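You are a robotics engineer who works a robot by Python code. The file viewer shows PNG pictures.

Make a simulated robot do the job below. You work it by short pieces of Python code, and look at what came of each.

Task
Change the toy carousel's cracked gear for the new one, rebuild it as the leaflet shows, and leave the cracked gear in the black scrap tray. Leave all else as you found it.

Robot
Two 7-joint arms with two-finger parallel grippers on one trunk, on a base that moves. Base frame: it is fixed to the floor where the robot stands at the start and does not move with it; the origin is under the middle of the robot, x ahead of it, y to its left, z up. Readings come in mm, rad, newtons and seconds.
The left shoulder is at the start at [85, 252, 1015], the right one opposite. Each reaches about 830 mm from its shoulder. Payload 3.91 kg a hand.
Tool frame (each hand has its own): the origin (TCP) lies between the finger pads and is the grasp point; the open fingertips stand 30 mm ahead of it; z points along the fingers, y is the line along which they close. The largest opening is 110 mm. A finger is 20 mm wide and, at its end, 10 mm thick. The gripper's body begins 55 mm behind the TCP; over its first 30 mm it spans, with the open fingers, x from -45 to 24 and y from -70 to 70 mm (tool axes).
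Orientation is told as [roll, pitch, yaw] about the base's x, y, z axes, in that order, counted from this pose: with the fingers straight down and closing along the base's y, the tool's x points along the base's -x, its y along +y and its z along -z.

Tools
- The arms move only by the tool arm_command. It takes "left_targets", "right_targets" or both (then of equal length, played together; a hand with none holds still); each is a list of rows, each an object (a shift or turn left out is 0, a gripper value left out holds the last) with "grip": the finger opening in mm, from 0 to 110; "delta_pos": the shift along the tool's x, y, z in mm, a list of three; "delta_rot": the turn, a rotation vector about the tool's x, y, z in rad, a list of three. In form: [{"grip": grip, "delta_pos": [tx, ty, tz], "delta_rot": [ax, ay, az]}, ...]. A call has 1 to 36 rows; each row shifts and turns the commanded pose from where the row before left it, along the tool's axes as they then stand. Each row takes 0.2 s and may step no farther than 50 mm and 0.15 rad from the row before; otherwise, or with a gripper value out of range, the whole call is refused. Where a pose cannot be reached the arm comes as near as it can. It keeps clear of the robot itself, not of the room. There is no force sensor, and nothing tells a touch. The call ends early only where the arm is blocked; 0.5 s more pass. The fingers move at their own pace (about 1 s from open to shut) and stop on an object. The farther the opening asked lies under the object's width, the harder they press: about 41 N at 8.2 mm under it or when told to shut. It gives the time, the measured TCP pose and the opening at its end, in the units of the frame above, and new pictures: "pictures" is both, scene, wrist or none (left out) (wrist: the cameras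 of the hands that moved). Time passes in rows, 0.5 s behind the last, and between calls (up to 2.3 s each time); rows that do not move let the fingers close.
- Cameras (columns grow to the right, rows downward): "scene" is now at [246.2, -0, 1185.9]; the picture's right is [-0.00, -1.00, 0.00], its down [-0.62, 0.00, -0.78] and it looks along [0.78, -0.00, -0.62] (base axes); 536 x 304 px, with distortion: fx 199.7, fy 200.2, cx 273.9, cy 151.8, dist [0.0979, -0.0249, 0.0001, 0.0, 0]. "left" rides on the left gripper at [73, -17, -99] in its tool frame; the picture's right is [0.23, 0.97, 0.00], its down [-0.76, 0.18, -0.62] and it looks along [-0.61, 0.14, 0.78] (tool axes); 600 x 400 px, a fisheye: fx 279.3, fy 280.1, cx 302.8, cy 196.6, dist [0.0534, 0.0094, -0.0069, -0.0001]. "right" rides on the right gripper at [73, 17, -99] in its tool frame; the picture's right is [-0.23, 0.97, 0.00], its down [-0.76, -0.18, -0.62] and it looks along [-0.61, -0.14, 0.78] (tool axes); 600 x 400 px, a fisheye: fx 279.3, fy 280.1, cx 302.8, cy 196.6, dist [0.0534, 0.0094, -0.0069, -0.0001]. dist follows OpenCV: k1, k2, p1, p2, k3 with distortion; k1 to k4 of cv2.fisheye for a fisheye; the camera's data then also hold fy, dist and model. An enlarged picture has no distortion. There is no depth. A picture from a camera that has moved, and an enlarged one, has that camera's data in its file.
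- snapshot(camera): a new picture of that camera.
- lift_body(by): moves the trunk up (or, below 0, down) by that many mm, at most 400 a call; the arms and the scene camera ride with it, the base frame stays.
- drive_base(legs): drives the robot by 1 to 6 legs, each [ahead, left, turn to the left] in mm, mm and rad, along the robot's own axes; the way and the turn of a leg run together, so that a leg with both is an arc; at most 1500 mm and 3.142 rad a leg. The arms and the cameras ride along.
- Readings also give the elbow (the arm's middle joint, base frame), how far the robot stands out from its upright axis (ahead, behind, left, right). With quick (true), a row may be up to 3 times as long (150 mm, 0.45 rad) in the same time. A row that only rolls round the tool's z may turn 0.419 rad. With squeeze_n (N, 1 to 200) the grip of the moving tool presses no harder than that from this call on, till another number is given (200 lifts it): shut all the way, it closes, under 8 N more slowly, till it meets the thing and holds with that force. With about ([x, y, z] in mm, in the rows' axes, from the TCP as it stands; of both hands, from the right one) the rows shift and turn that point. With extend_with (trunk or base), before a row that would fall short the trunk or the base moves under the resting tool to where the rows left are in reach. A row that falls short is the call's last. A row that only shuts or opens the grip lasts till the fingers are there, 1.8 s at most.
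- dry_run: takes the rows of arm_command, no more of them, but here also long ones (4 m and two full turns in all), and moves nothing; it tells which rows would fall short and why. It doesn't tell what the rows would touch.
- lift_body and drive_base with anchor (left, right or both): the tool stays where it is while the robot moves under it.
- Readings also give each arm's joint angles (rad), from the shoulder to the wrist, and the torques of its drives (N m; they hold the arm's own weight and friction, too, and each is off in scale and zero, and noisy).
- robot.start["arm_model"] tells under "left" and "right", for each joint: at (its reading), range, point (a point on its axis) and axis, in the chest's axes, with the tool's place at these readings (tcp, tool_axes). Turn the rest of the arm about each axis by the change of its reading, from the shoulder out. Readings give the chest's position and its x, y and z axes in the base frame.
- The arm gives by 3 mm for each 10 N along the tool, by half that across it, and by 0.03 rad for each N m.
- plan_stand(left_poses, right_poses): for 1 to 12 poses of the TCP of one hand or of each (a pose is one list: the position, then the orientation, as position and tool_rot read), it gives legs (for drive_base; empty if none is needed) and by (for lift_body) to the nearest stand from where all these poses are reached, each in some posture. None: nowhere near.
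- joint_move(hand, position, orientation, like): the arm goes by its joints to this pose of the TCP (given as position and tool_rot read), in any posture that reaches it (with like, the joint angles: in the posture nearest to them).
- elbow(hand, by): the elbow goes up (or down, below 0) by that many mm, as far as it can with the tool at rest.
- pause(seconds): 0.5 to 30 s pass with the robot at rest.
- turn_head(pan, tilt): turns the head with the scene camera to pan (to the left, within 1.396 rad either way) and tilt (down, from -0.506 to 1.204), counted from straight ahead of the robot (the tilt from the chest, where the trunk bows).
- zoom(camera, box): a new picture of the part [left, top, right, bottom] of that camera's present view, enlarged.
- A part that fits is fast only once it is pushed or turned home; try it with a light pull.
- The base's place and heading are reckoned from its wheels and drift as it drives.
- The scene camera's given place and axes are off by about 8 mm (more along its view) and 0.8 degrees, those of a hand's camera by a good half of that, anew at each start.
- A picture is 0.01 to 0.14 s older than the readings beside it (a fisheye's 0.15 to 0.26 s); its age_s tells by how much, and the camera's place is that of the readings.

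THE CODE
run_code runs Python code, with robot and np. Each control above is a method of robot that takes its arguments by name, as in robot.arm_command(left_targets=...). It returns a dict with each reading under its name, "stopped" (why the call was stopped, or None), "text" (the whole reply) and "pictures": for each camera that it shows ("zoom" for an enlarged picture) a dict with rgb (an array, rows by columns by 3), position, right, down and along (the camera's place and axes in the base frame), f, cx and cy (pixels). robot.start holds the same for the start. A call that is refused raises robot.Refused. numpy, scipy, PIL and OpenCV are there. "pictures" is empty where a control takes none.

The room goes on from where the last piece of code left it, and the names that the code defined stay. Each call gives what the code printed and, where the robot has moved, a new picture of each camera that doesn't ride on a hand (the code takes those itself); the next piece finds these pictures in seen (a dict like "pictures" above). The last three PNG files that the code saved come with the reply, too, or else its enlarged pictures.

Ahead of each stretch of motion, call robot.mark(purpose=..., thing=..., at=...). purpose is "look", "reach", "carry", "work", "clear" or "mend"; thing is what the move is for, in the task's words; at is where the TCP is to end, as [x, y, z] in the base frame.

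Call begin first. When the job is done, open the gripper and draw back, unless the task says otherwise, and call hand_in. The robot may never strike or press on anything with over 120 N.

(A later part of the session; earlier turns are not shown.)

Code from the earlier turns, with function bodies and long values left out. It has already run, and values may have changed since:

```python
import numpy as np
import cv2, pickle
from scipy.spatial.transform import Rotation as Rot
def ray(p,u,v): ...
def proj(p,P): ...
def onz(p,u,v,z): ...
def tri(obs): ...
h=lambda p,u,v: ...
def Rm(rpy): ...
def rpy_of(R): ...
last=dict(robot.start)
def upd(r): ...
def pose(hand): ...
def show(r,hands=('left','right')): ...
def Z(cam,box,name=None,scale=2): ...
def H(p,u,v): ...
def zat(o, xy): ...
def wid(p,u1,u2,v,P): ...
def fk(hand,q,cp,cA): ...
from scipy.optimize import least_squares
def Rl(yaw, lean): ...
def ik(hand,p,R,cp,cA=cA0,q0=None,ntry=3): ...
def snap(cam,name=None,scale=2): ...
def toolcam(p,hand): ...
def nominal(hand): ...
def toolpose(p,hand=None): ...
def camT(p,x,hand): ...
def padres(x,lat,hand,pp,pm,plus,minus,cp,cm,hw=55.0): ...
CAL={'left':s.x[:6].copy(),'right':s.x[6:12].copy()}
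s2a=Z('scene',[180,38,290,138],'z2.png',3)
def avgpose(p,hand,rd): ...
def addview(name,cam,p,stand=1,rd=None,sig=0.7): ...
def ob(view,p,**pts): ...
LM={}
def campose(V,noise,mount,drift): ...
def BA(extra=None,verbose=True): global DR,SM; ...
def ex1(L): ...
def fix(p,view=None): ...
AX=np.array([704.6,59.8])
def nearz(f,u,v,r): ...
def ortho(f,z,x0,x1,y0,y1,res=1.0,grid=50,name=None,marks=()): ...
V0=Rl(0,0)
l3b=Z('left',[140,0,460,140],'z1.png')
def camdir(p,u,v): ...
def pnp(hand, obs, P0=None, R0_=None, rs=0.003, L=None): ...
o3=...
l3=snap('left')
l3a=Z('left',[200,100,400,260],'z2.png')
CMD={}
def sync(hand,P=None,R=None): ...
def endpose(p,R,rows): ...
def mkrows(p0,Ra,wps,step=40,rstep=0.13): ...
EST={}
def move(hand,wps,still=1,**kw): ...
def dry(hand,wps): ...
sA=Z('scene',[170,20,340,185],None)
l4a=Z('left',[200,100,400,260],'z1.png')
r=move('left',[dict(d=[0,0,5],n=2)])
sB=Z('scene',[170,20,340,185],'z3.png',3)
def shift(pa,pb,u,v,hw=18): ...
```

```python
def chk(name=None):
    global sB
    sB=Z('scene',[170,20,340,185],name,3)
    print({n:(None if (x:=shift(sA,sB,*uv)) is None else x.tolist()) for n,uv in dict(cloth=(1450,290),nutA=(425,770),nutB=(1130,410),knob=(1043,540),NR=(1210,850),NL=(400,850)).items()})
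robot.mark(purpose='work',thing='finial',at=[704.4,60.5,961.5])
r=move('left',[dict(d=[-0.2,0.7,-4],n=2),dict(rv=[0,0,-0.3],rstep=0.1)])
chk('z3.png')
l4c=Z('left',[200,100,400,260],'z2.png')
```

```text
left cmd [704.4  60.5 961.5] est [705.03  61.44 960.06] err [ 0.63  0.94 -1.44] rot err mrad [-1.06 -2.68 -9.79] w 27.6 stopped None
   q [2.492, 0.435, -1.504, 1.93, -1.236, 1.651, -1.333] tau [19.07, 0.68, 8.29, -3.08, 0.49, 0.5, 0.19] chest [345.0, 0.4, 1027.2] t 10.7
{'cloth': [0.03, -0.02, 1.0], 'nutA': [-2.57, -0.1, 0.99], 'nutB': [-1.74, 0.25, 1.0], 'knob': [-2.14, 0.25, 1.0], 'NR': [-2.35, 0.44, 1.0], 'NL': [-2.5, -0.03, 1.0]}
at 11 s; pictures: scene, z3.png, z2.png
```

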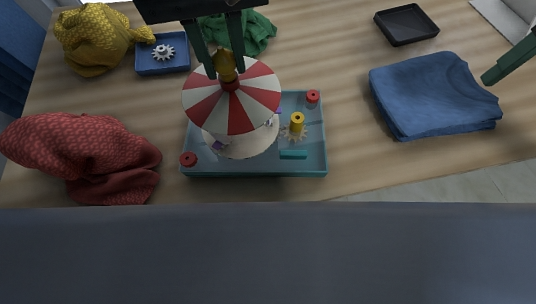

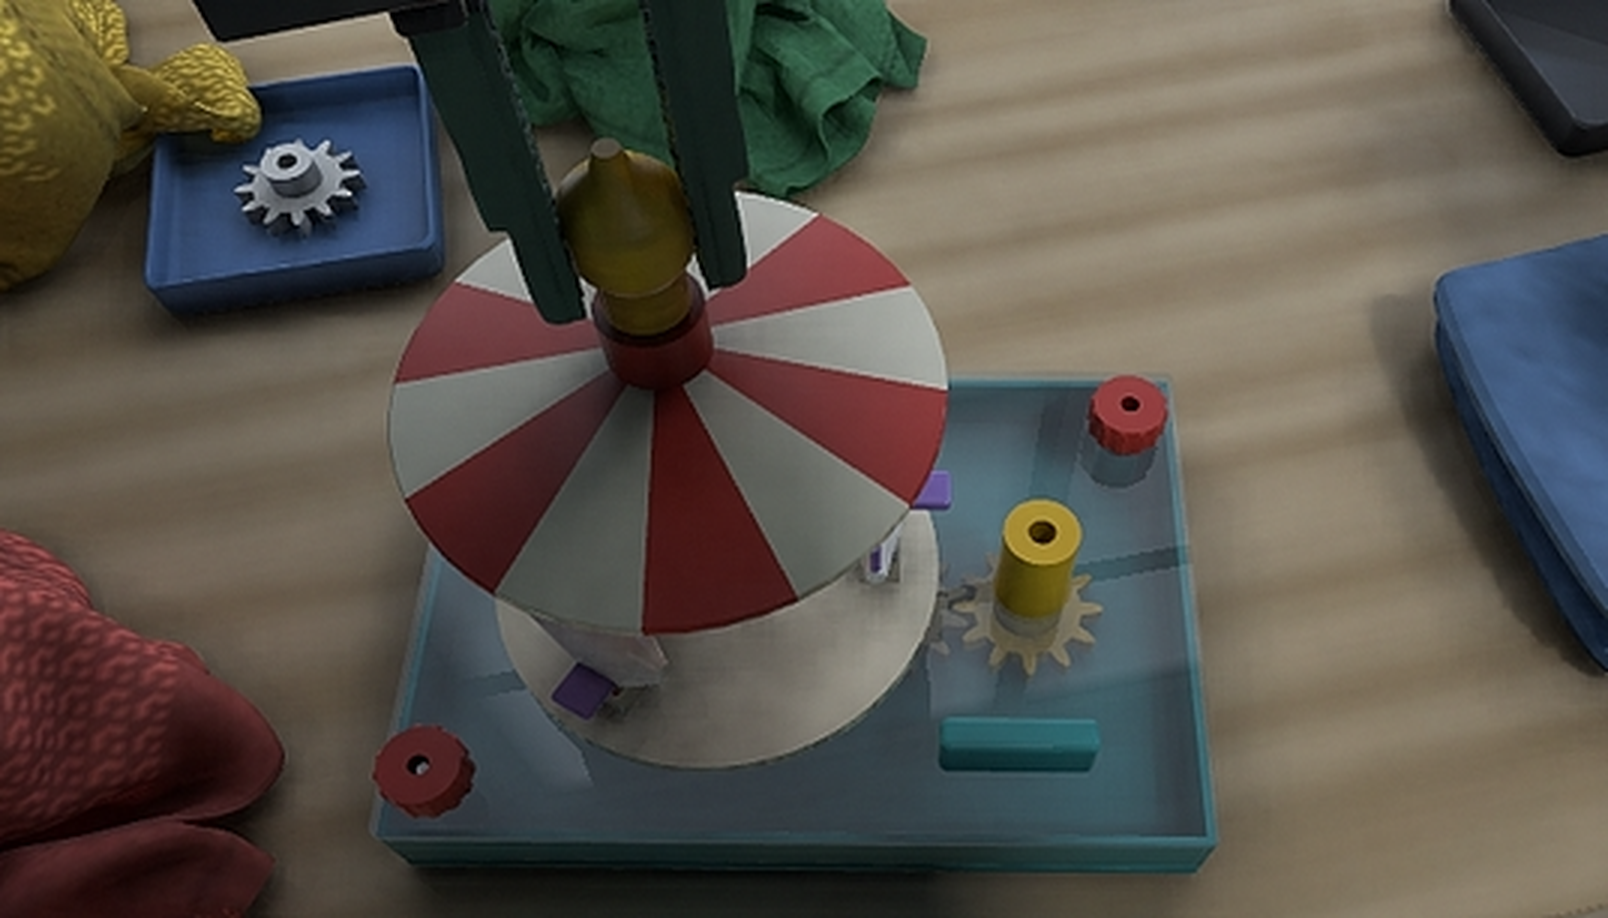

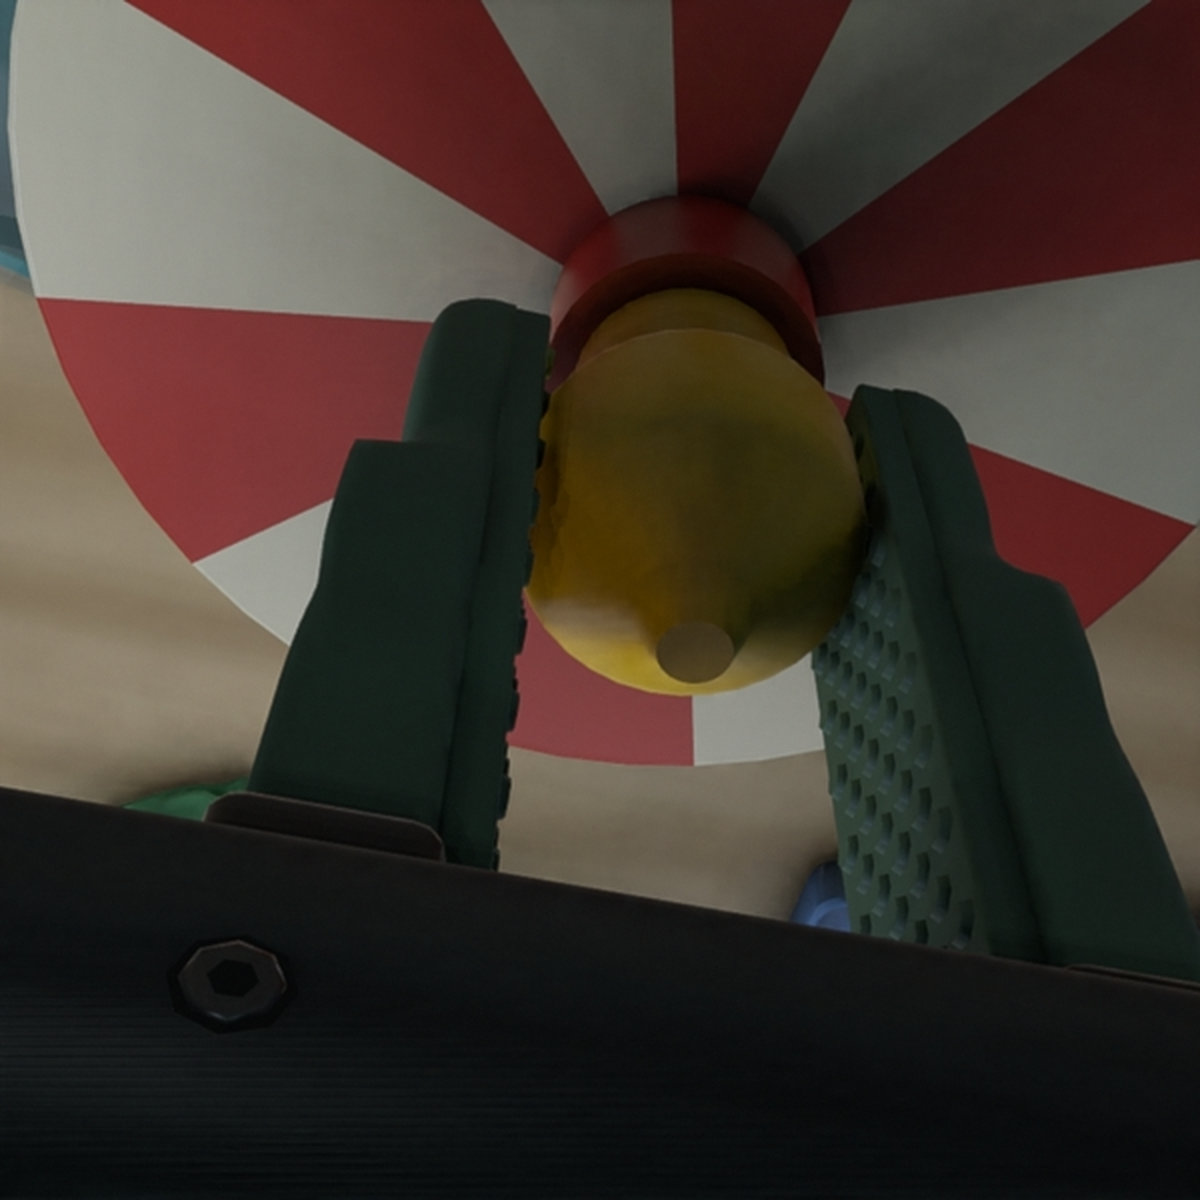

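```python
robot.mark(purpose='work',thing='finial',at=[704.6,61.3,962])
r=move('left',[dict(d=[0.2,0.7,0.6],rv=[0,0,-2.4],rstep=0.3)])
chk('z3.png')
l4d=Z('left',[200,100,400,260],'z2.png')
```

```text
left cmd [704.6  61.2 962.1] est [701.6   61.37 959.83] err [-3.    0.17 -2.27] rot err mrad [ 1.69  3.59 -2.27] w 27.6 stopped None
   q [2.679, 0.428, -1.703, 1.93, -1.115, 1.496, 1.011] tau [19.01, 0.23, 7.6, -6.41, -1.17, -0.28, 0.01] chest [344.8, -0.1, 1025.6] t 12.7
{'cloth': [0.77, -1.11, 1.0], 'nutA': [-3.22, -1.01, 0.99], 'nutB': [-1.28, -1.05, 1.0], 'knob': [-1.78, -0.97, 0.99], 'NR': [-1.71, -0.29, 1.0], 'NL': [-3.19, -0.75, 0.99]}
at 13 s; pictures: scene, z3.png, z2.png
```

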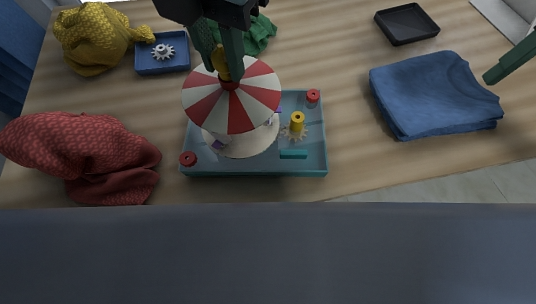

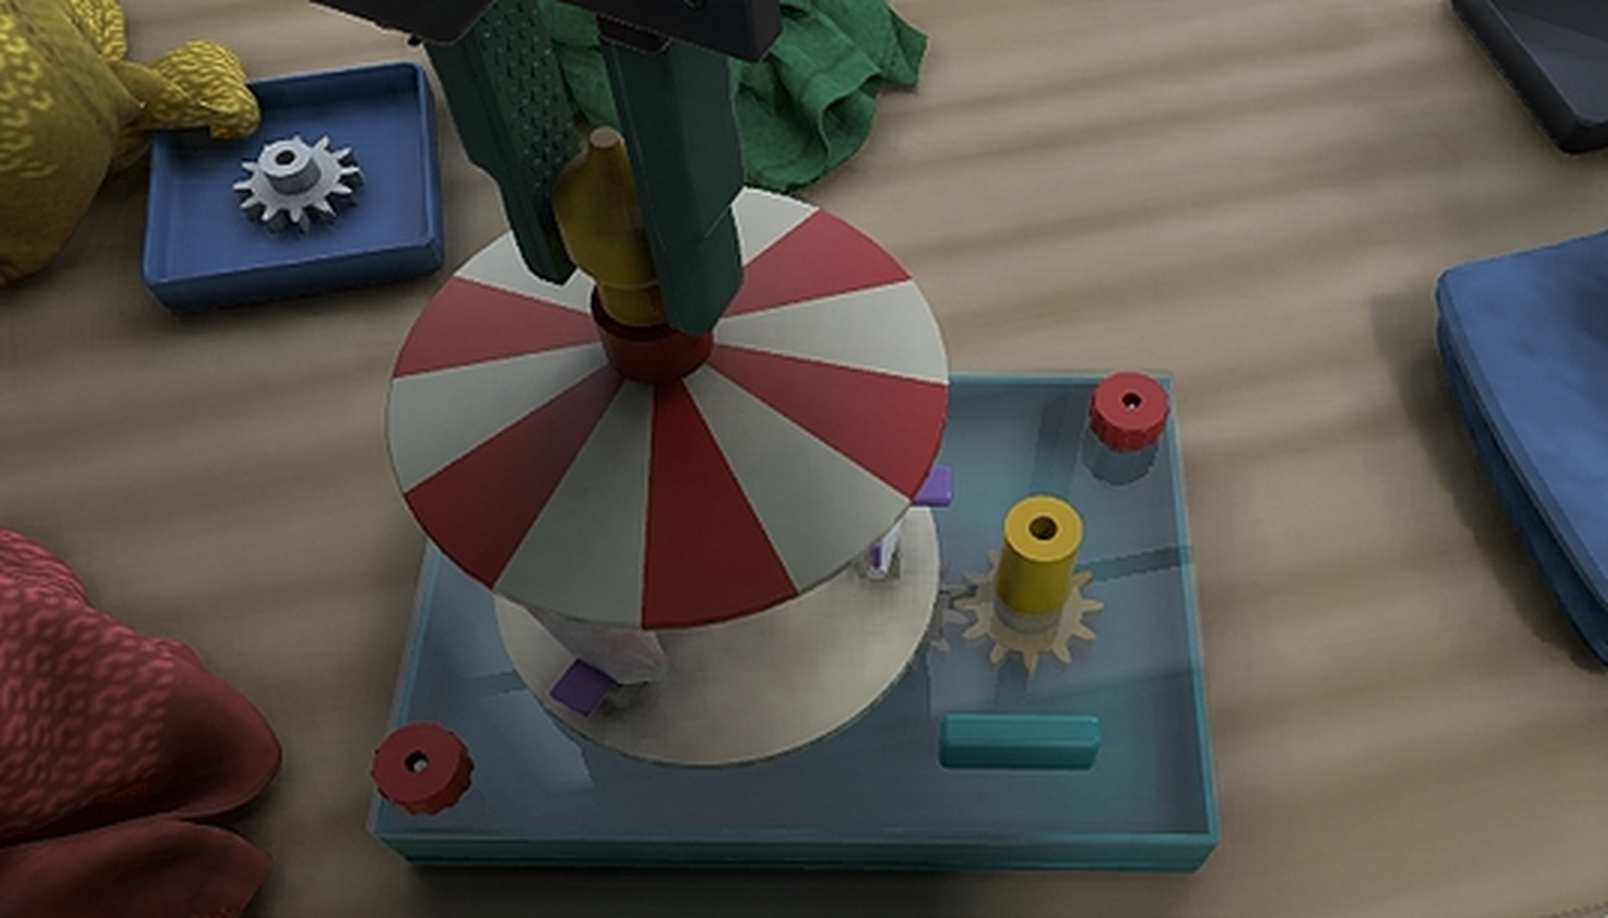

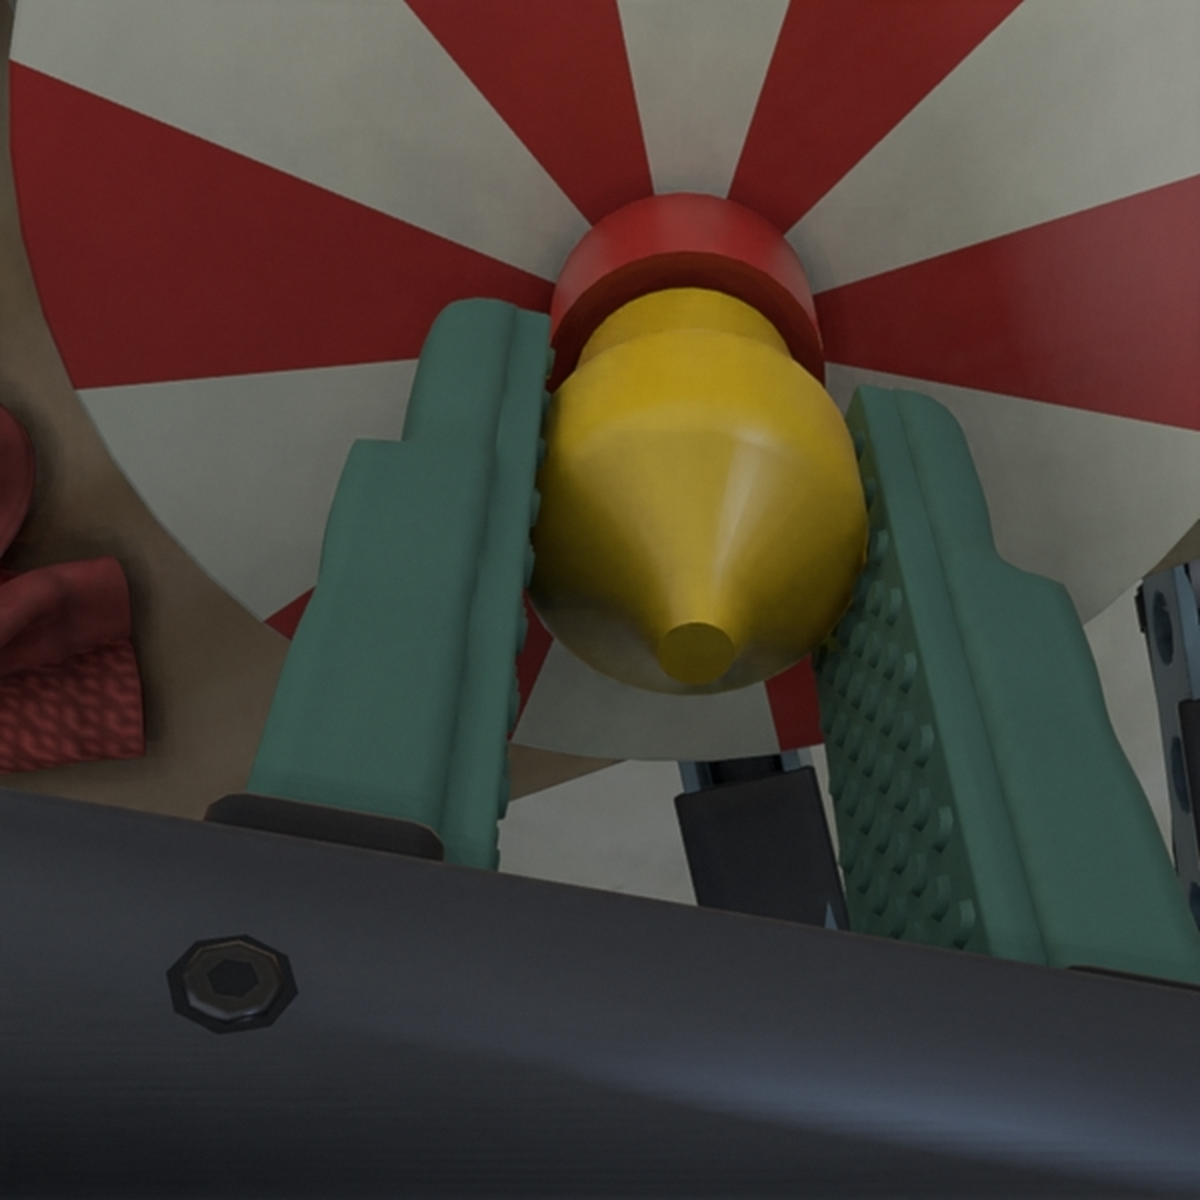

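```python
print(last['text'])
print(toolpose(l4d)[0],sB['position'],sB['along'],sA['position'],sA['along'])
def jac(hand,q):
    cp=np.array(last['chest position']);P,R,_=fk(hand,q,cp,last['chest axes']);J=[]
    for i in range(7):
        qq=np.array(q,float);qq[i]+=1e-4;P2,R2,_=fk(hand,qq,cp,last['chest axes']);J.append(np.r_[(P2-P)/1000,Rot.from_matrix(R2@R.T).as_rotvec()]/1e-4)
    return np.array(J)
J=jac('left',last['left_joint angles']);print(J)
print(fk('left',last['left_joint angles'],np.array(last['chest position']),last['chest axes'])[0])
l4e=snap('left','z1.png')
x=Z('scene',[205,40,255,100],'z2.png',3)
x=Z('right',[450,100,600,400],'z3.png',1)
```

```text
time: 12.7
left_position: [701.3, 61.3, 960.5]
left_tool_rot: [0.0, -0.003, 2.698]
left_grip_width: 27.6
left_joint angles: [2.679, 0.428, -1.703, 1.93, -1.115, 1.496, 1.011]
left_joint torques: [19.01, 0.23, 7.6, -6.41, -1.17, -0.28, 0.01]
left_elbow: [638.9, 362.5, 1162.5]
right_position: [718.1, -385.2, 915.8]
right_tool_rot: [0.001, -0.002, 0.002]
right_grip_width: 110.2
right_joint angles: [2.232, 1.299, -1.342, 2.019, 1.705, -1.813, 0.74]
right_joint torques: [8.74, -1.08, 7.47, -1.87, 0.03, -0.02, 0.01]
right_elbow: [477.3, -564.8, 1025.7]
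left joints allow a turn about the tool's z of: [4.014, -2.094]
trunk travel left (down, up): [-275.0, 239.0]
robot x, y, heading: [275.8, -0.6, -0.003]
stands out: [523.0, 319.0, 424.0, 635.0]
chest position: [344.8, -0.1, 1025.6]
chest axes: [[0.8196, 0.0012, -0.573], [-0.0015, 1.0, 0.0], [0.573, 0.0009, 0.8196]]
head pan, tilt: [0.0, 1.15]
[701.89  61.43 959.16] [ 492.2    0.4 1146. ] [ 0.41  0.   -0.91] [ 492.     0.4 1148.3] [ 0.41  0.   -0.91]
[[ 0.05  0.    0.34  0.   -1.    0.  ]
 [ 0.17  0.27  0.09 -0.48 -0.    0.88]
 [-0.06 -0.19  0.29 -0.8  -0.42 -0.43]
 [-0.29  0.03 -0.14  0.43  0.12 -0.9 ]
 [-0.19 -0.02  0.   -0.12  0.99  0.08]
 [-0.02  0.19  0.    0.99  0.12 -0.  ]
 [-0.   -0.    0.    0.   -0.    1.  ]]
[701.75  61.88 960.59]
at 13 s; pictures: z1.png, z2.png, z3.png
```

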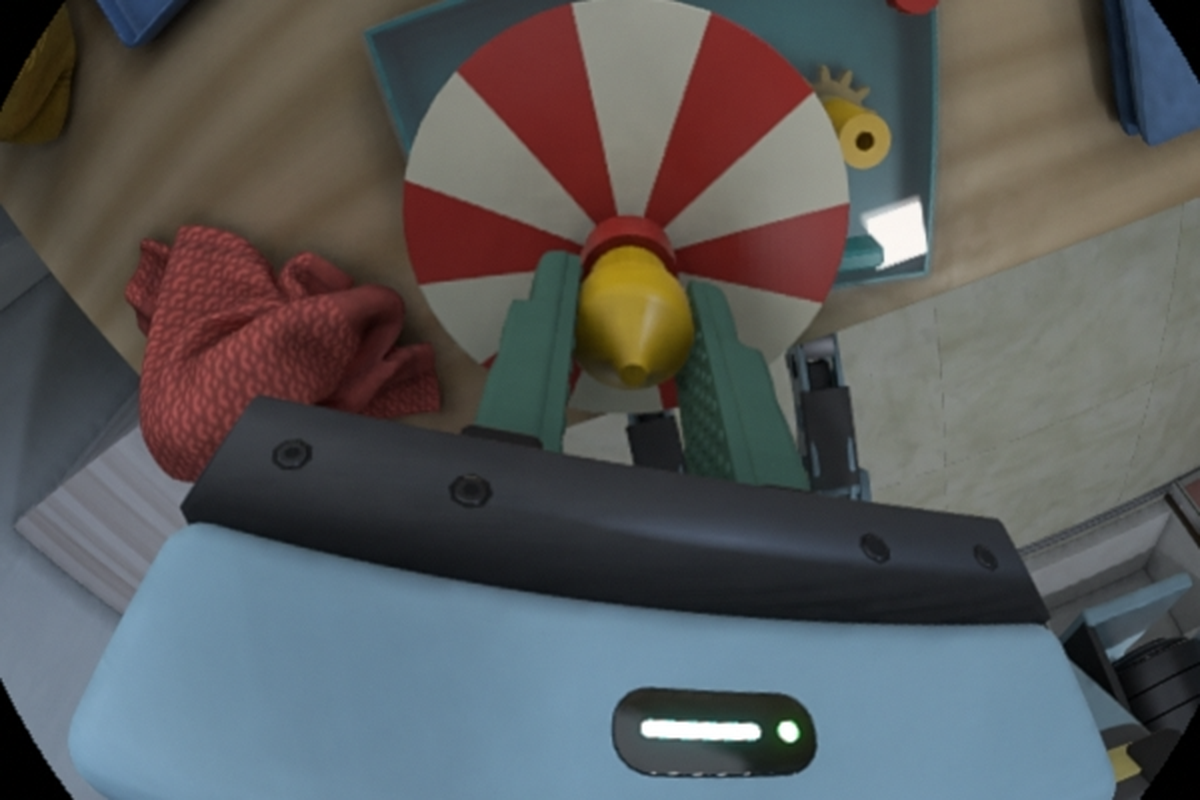

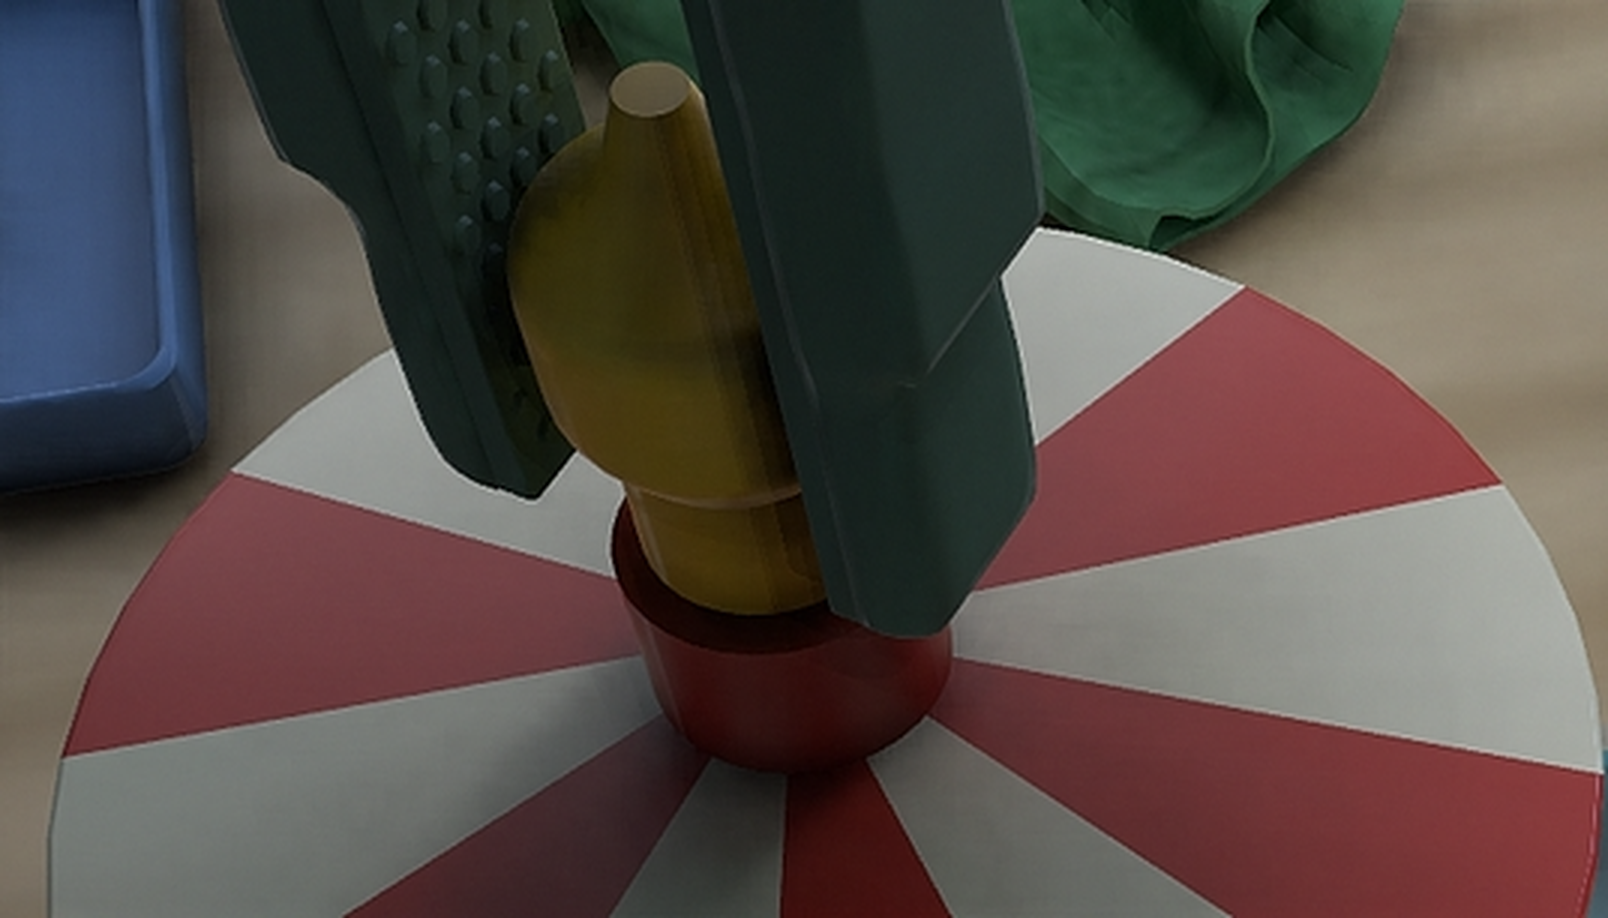

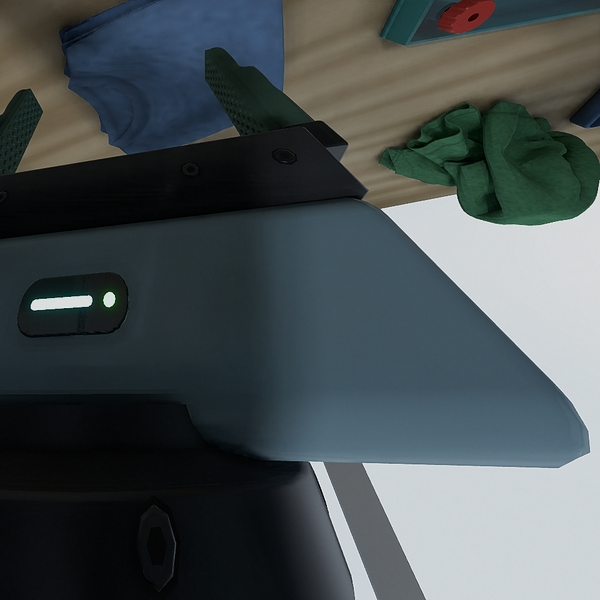

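```python
def heights(f,axy,pts):
    c=f['position'][:2];d=(c-axy)/np.linalg.norm(c-axy)
    return [round(zat(H(f,u,v),axy+d*r)[2],2) for u,v,r in pts]
print(heights(fix(s2a,'s2'),AX,[(680,82,0),(742,392,11),(745,412,14),(763,483,14)]))
x=Z('scene',[205,40,255,100],None,3);fx_=fix(x)
print(heights(fx_,AX+[0,2],[(649,90,0),(757,614,11),(762,654,14),(797,772,14)]))
def intool(p,u,v,z,hand=None):
    hand=hand or p['cam'];f=camT(p,CAL[hand],hand);return onz(*H(f,u,v),z)
for z in(-7,-5,-3): print(intool(l4d,698,652,z),intool(l4a,696,651,z))
def circfit(p,pts,r,hand=None,z0=70,tilt=False):
    # fit a circle square to the tool axis, of known radius, to picture points; gives its centre in the tool frame
    hand=hand or p['cam'];f=camT(p,CAL[hand],hand)
    def g(x): return [np.linalg.norm(onz(*H(f,u,v),x[2])[:2]-x[:2])-r for u,v in pts]
    s=least_squares(g,[0,0,z0]);return s.x,np.round(s.fun,2)
l4f=Z('left',[190,0,440,215],'z1.png')
```

```text
[np.float64(964.88), np.float64(922.23), np.float64(921.38), np.float64(906.22)]
[np.float64(965.29), np.float64(922.75), np.float64(921.2), np.float64(906.17)]
[ 2.73  0.05 -7.  ] [ 2.78 -0.12 -7.  ]
[ 1.32  0.48 -5.  ] [ 1.37  0.3  -5.  ]
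[-0.1  0.9 -3. ] [-0.04  0.72 -3.  ]
at 13 s; pictures: z1.png
```

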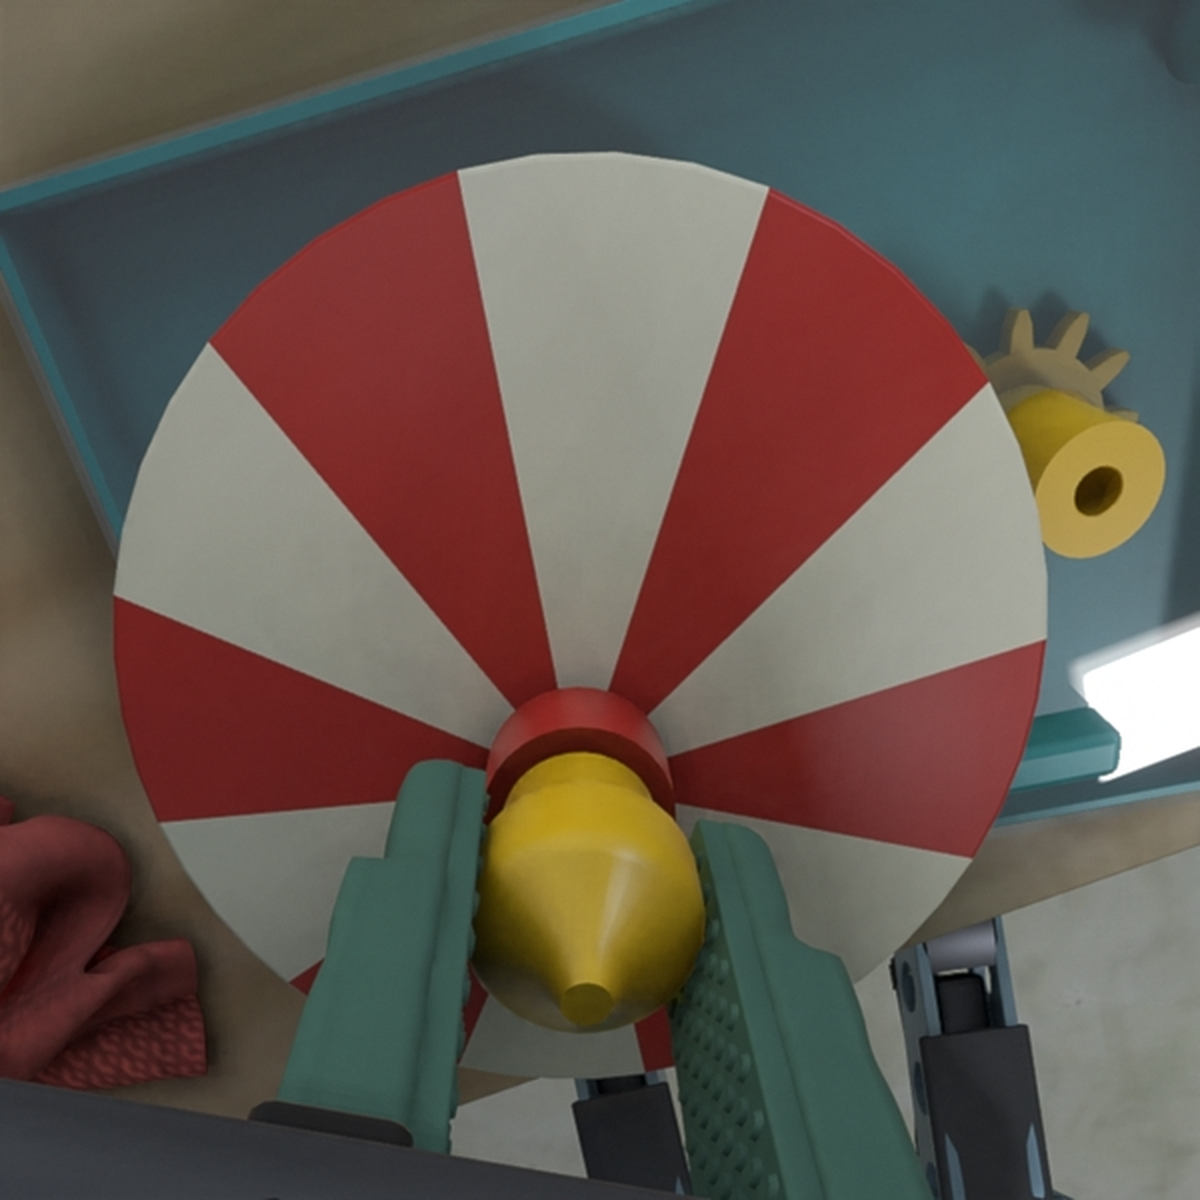

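```python
def turn_wps(hand,ang,axis_xy,off,dz,n=None,g=None):
    # turn by ang (anticlockwise from above) so that tool point off stays over axis_xy
    p,R=CMD[hand];n=n or int(np.ceil(abs(ang)/0.41));w=[]
    for i in range(1,n+1):
        Ri=R@Rot.from_rotvec([0,0,-ang*i/n]).as_matrix();o=Ri@np.array([off[0],off[1],0])
        d=dict(p=[axis_xy[0]-o[0],axis_xy[1]-o[1],p[2]+dz*i/n],rv=[0,0,-ang/n],rstep=0.42)
        if g is not None: d['g']=g
        w.append(d)
    return w
robot.mark(purpose='work',thing='finial',at=[703.2,61,962.4])
w=turn_wps('left',1.85,(703.2,61.0),(1.3,0.3),0.3,n=13)
r=move('left',w)
chk()
l4g=Z('left',[200,100,400,260],'z2.png')
x=Z('scene',[205,40,255,100],'z1.png',3)
```

```text
left cmd [702.69  59.77 962.4 ] est [702.49  59.92 960.46] err [-0.2   0.15 -1.94] rot err mrad [-4.87 -0.71  0.14] w 27.6 stopped None
   q [2.707, 0.422, -1.74, 1.93, -1.101, 1.457, 2.85] tau [18.39, 1.38, 6.49, -4.93, -0.03, 1.2, 0.02] chest [345.0, 0.4, 1027.4] t 15.7
{'cloth': [-0.1, -0.28, 1.0], 'nutA': [-3.22, -0.41, 0.99], 'nutB': [-2.41, -0.4, 1.0], 'knob': [-2.82, -0.45, 0.99], 'NR': [-2.85, -0.32, 1.0], 'NL': [-3.11, -0.26, 0.99]}
at 16 s; pictures: scene, z2.png, z1.png
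```

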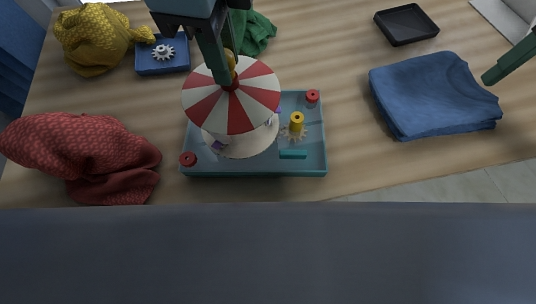

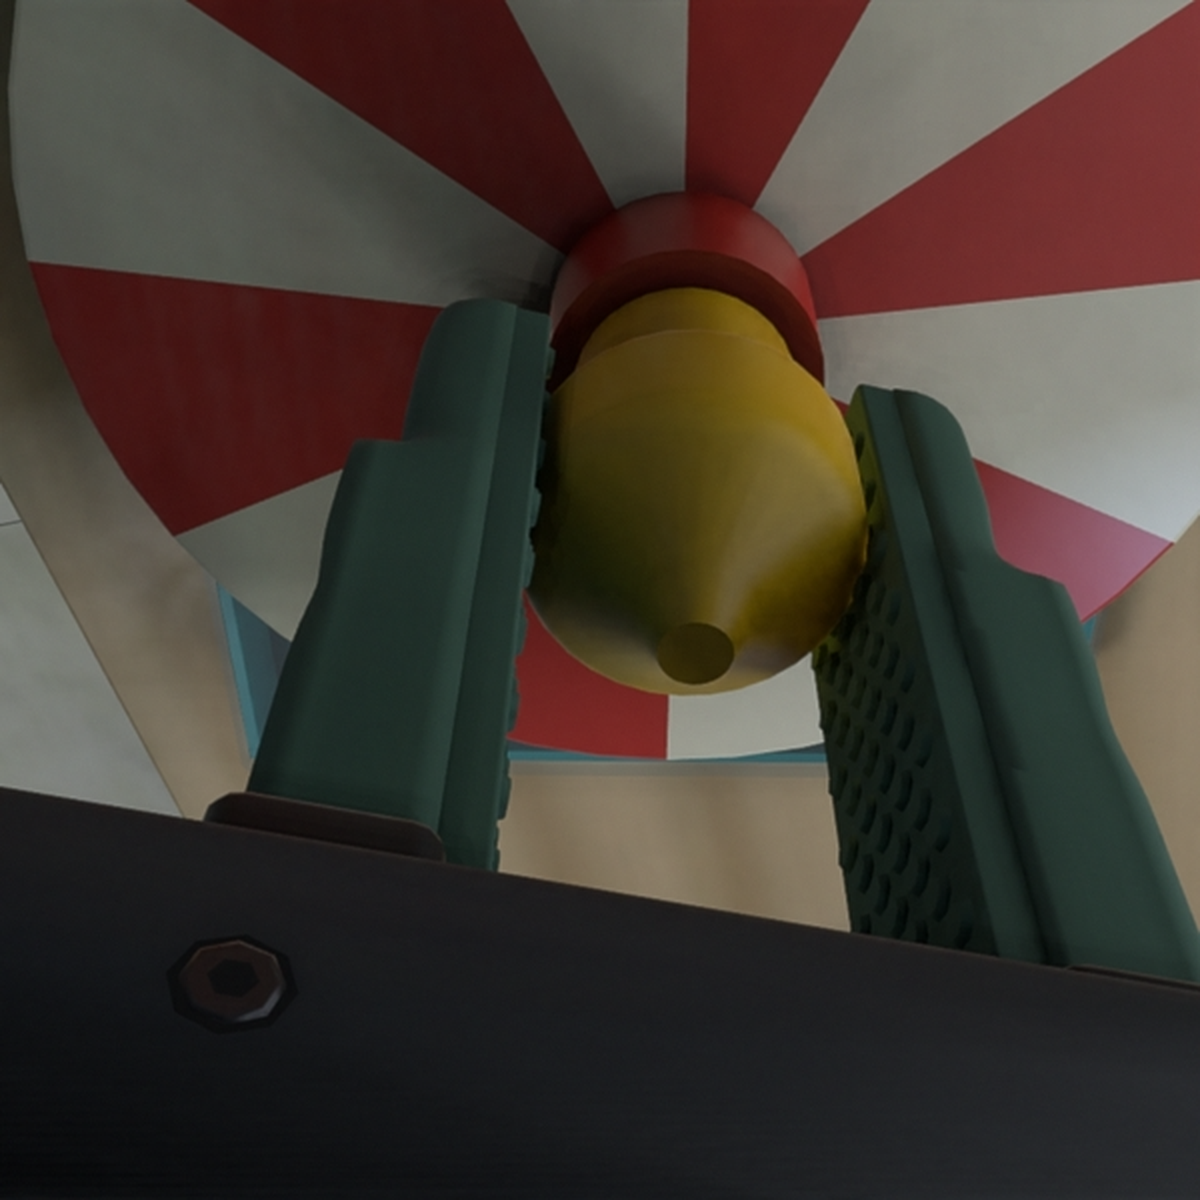

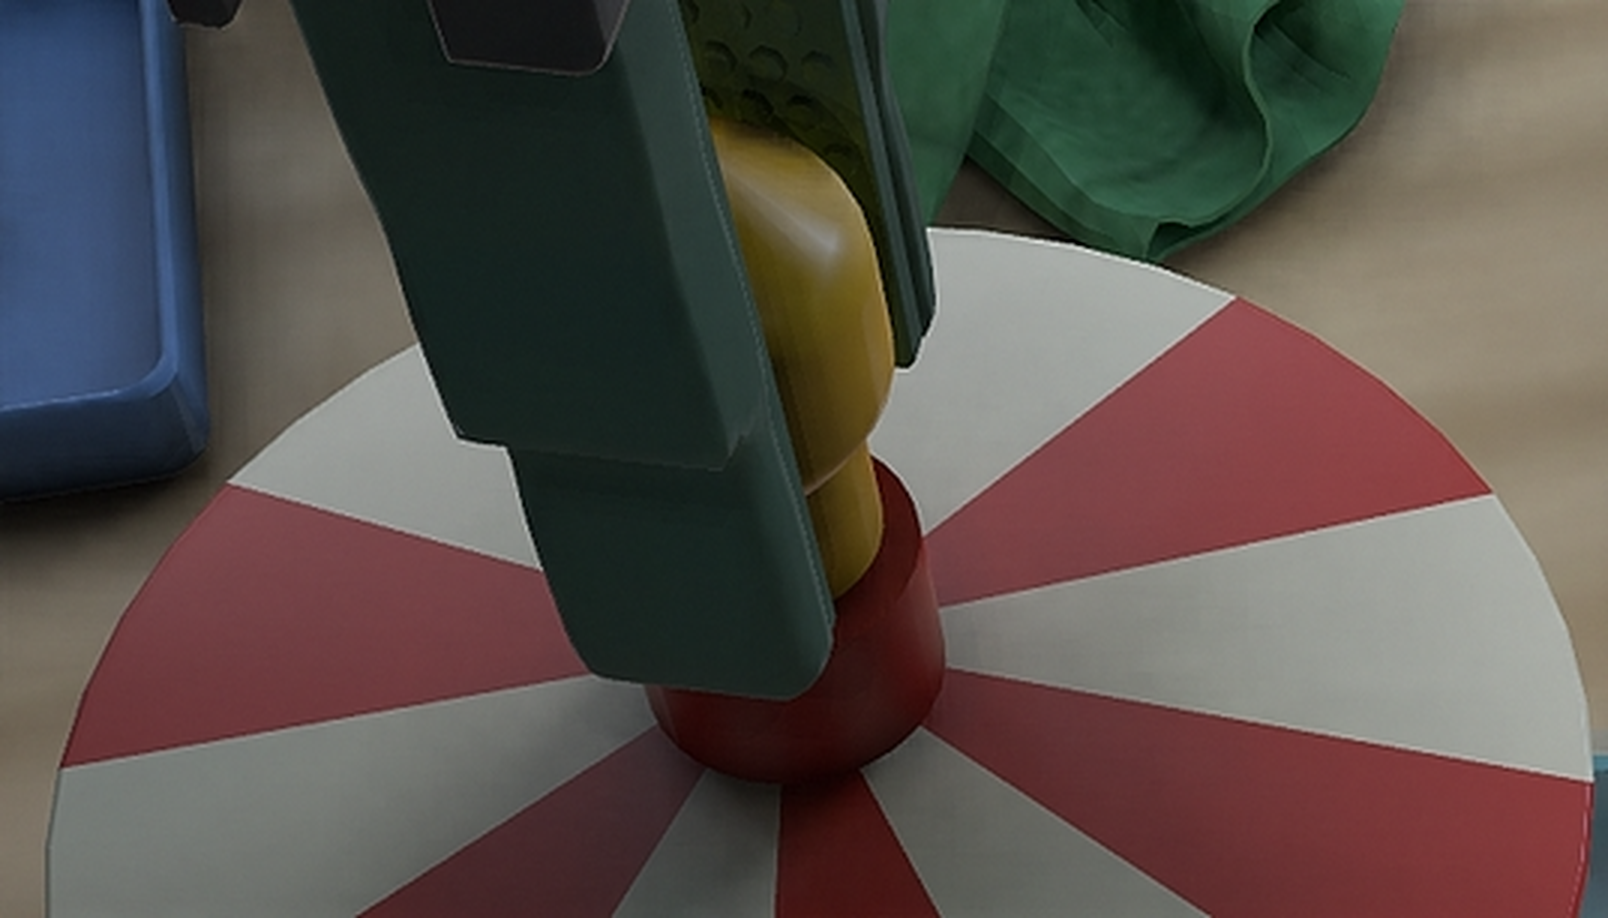

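```python
FIN_TURNED=0.3+2.4+1.85
robot.mark(purpose='work',thing='finial',at=[703.2,61,961.5])
w=[dict(d=[0,0,-1.4],g=40),dict(g=40)]+turn_wps('left',-5.7,(703.0,61.0),(0,0),0)
for x_ in w[2:]: x_['p'][2]=961.0
r=move('left',w)
chk()
l5=Z('left',[200,100,400,260],'z2.png')
```

```text
left cmd [703.  61. 961.] est [703.47  62.43 959.81] err [ 0.47  1.43 -1.19] rot err mrad [-2.99 -0.44 -4.33] w 39.7 stopped None
   q [2.316, 0.407, -1.295, 1.93, -1.332, 1.827, -2.726] tau [18.2, -0.29, 7.29, -2.21, 0.16, 0.14, 0.02] chest [344.8, -0.6, 1024.6] t 19.4
{'cloth': [1.22, -1.37, 1.0], 'nutA': [-3.86, -0.79, 0.98], 'nutB': [-1.64, -1.48, 1.0], 'knob': [-2.1, -1.28, 0.99], 'NR': [-1.75, -0.48, 1.0], 'NL': [-3.77, -0.65, 0.99]}
at 19 s; pictures: scene, z2.png
```

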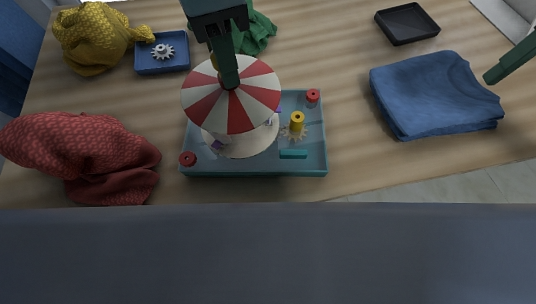

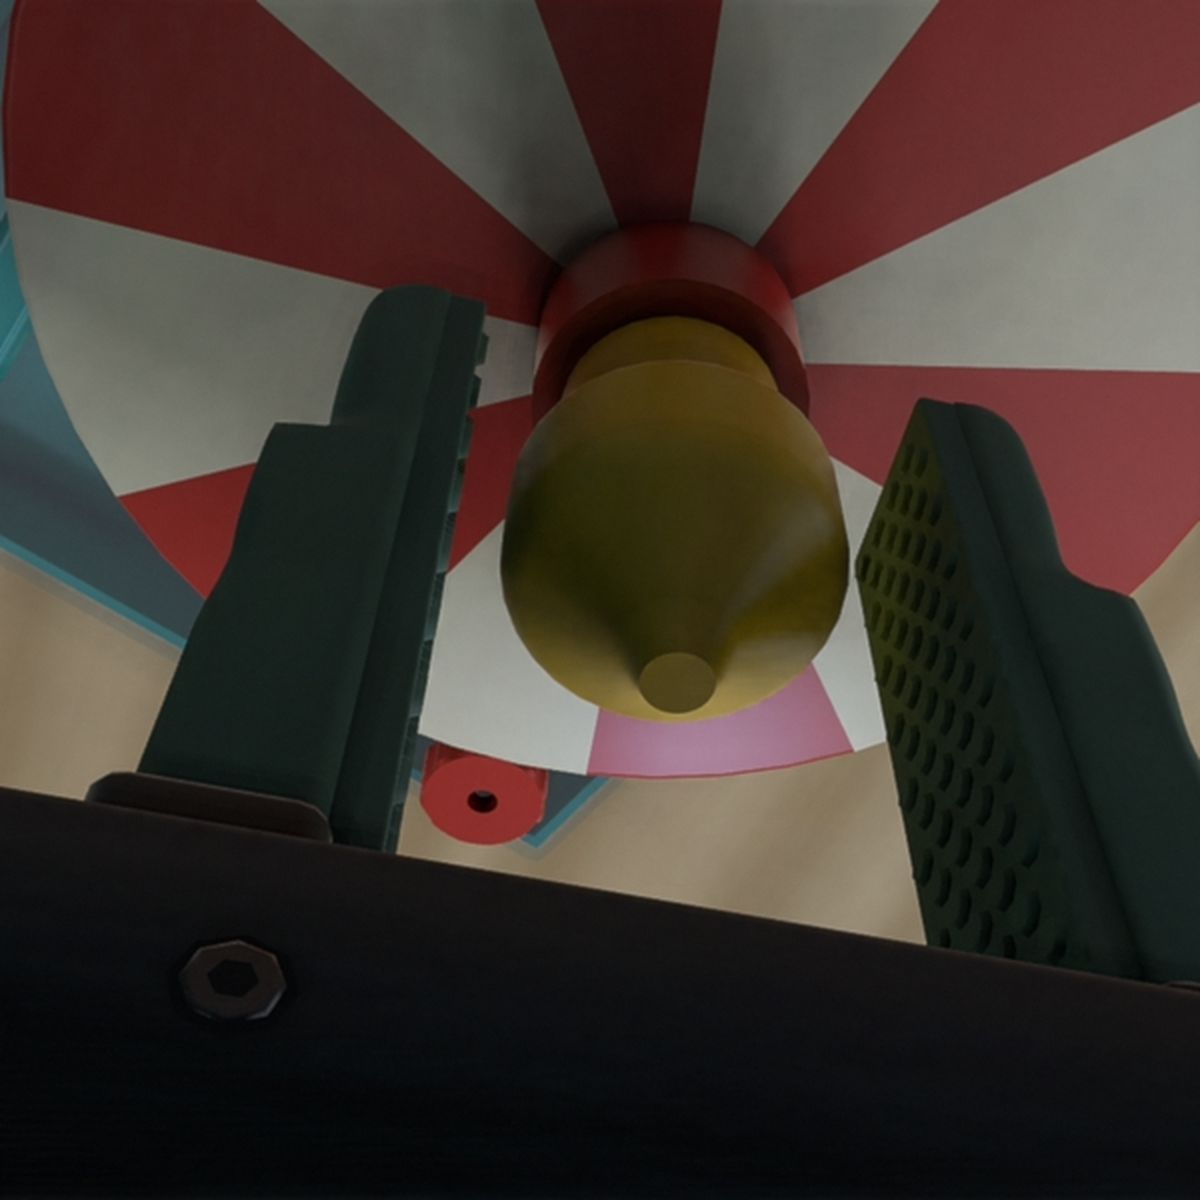

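```python
t=intool(l5,677,682,-5.8);P,R=EST['left'];print(t,P+R@t)
sync('left',CMD['left'][0]+[0.4,1.2,-1.0],CMD['left'][1])
axl=(CMD['left'][0]+R@t)[:2];print(axl)
robot.mark(purpose='work',thing='finial',at=[*axl,962.5])
w=[dict(p=[*axl,960.0]),dict(g=0),dict(d=[0,0,0.8])]
r=move('left',w,still=0)
l5a=Z('left',[200,100,400,260],'z1.png')
r=move('left',turn_wps('left',5.6,axl,(0,0),1.9));FIN_TURNED+=5.6
chk()
l5b=Z('left',[200,100,400,260],'z2.png')
```

```text
[-1.3  -0.54 -5.8 ] [703.49  61.04 965.61]
[703.42  60.81]
left cmd [703.42  60.81 960.8 ] est [703.14  60.71 960.25] err [-0.28 -0.1  -0.55] rot err mrad [-2.31 -0.54 -4.28] w 27.8 stopped None
   q [2.334, 0.407, -1.318, 1.927, -1.323, 1.81, -2.728] tau [17.45, -0.85, 7.52, -2.6, 0.2, 0.03, -0.1] chest [345.1, -0.2, 1026.5] t 20.4
left cmd [703.42  60.81 962.7 ] est [703.1   60.89 960.68] err [-0.32  0.08 -2.02] rot err mrad [-1.36  0.97 -1.79] w 27.8 stopped None
   q [2.815, 0.398, -1.857, 1.927, -1.023, 1.374, 2.693] tau [16.86, 0.2, 7.24, -5.88, -0.02, 0.07, -0.06] chest [345.2, -0.2, 1026.7] t 23.9
{'cloth': [0.64, -0.55, 1.0], 'nutA': [-3.07, -0.5, 0.99], 'nutB': [-1.75, -0.78, 1.0], 'knob': [-2.18, -0.66, 1.0], 'NR': [-2.16, -0.29, 1.0], 'NL': [-2.99, -0.29, 0.99]}
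at 24 s; pictures: scene, z1.png, z2.png
```

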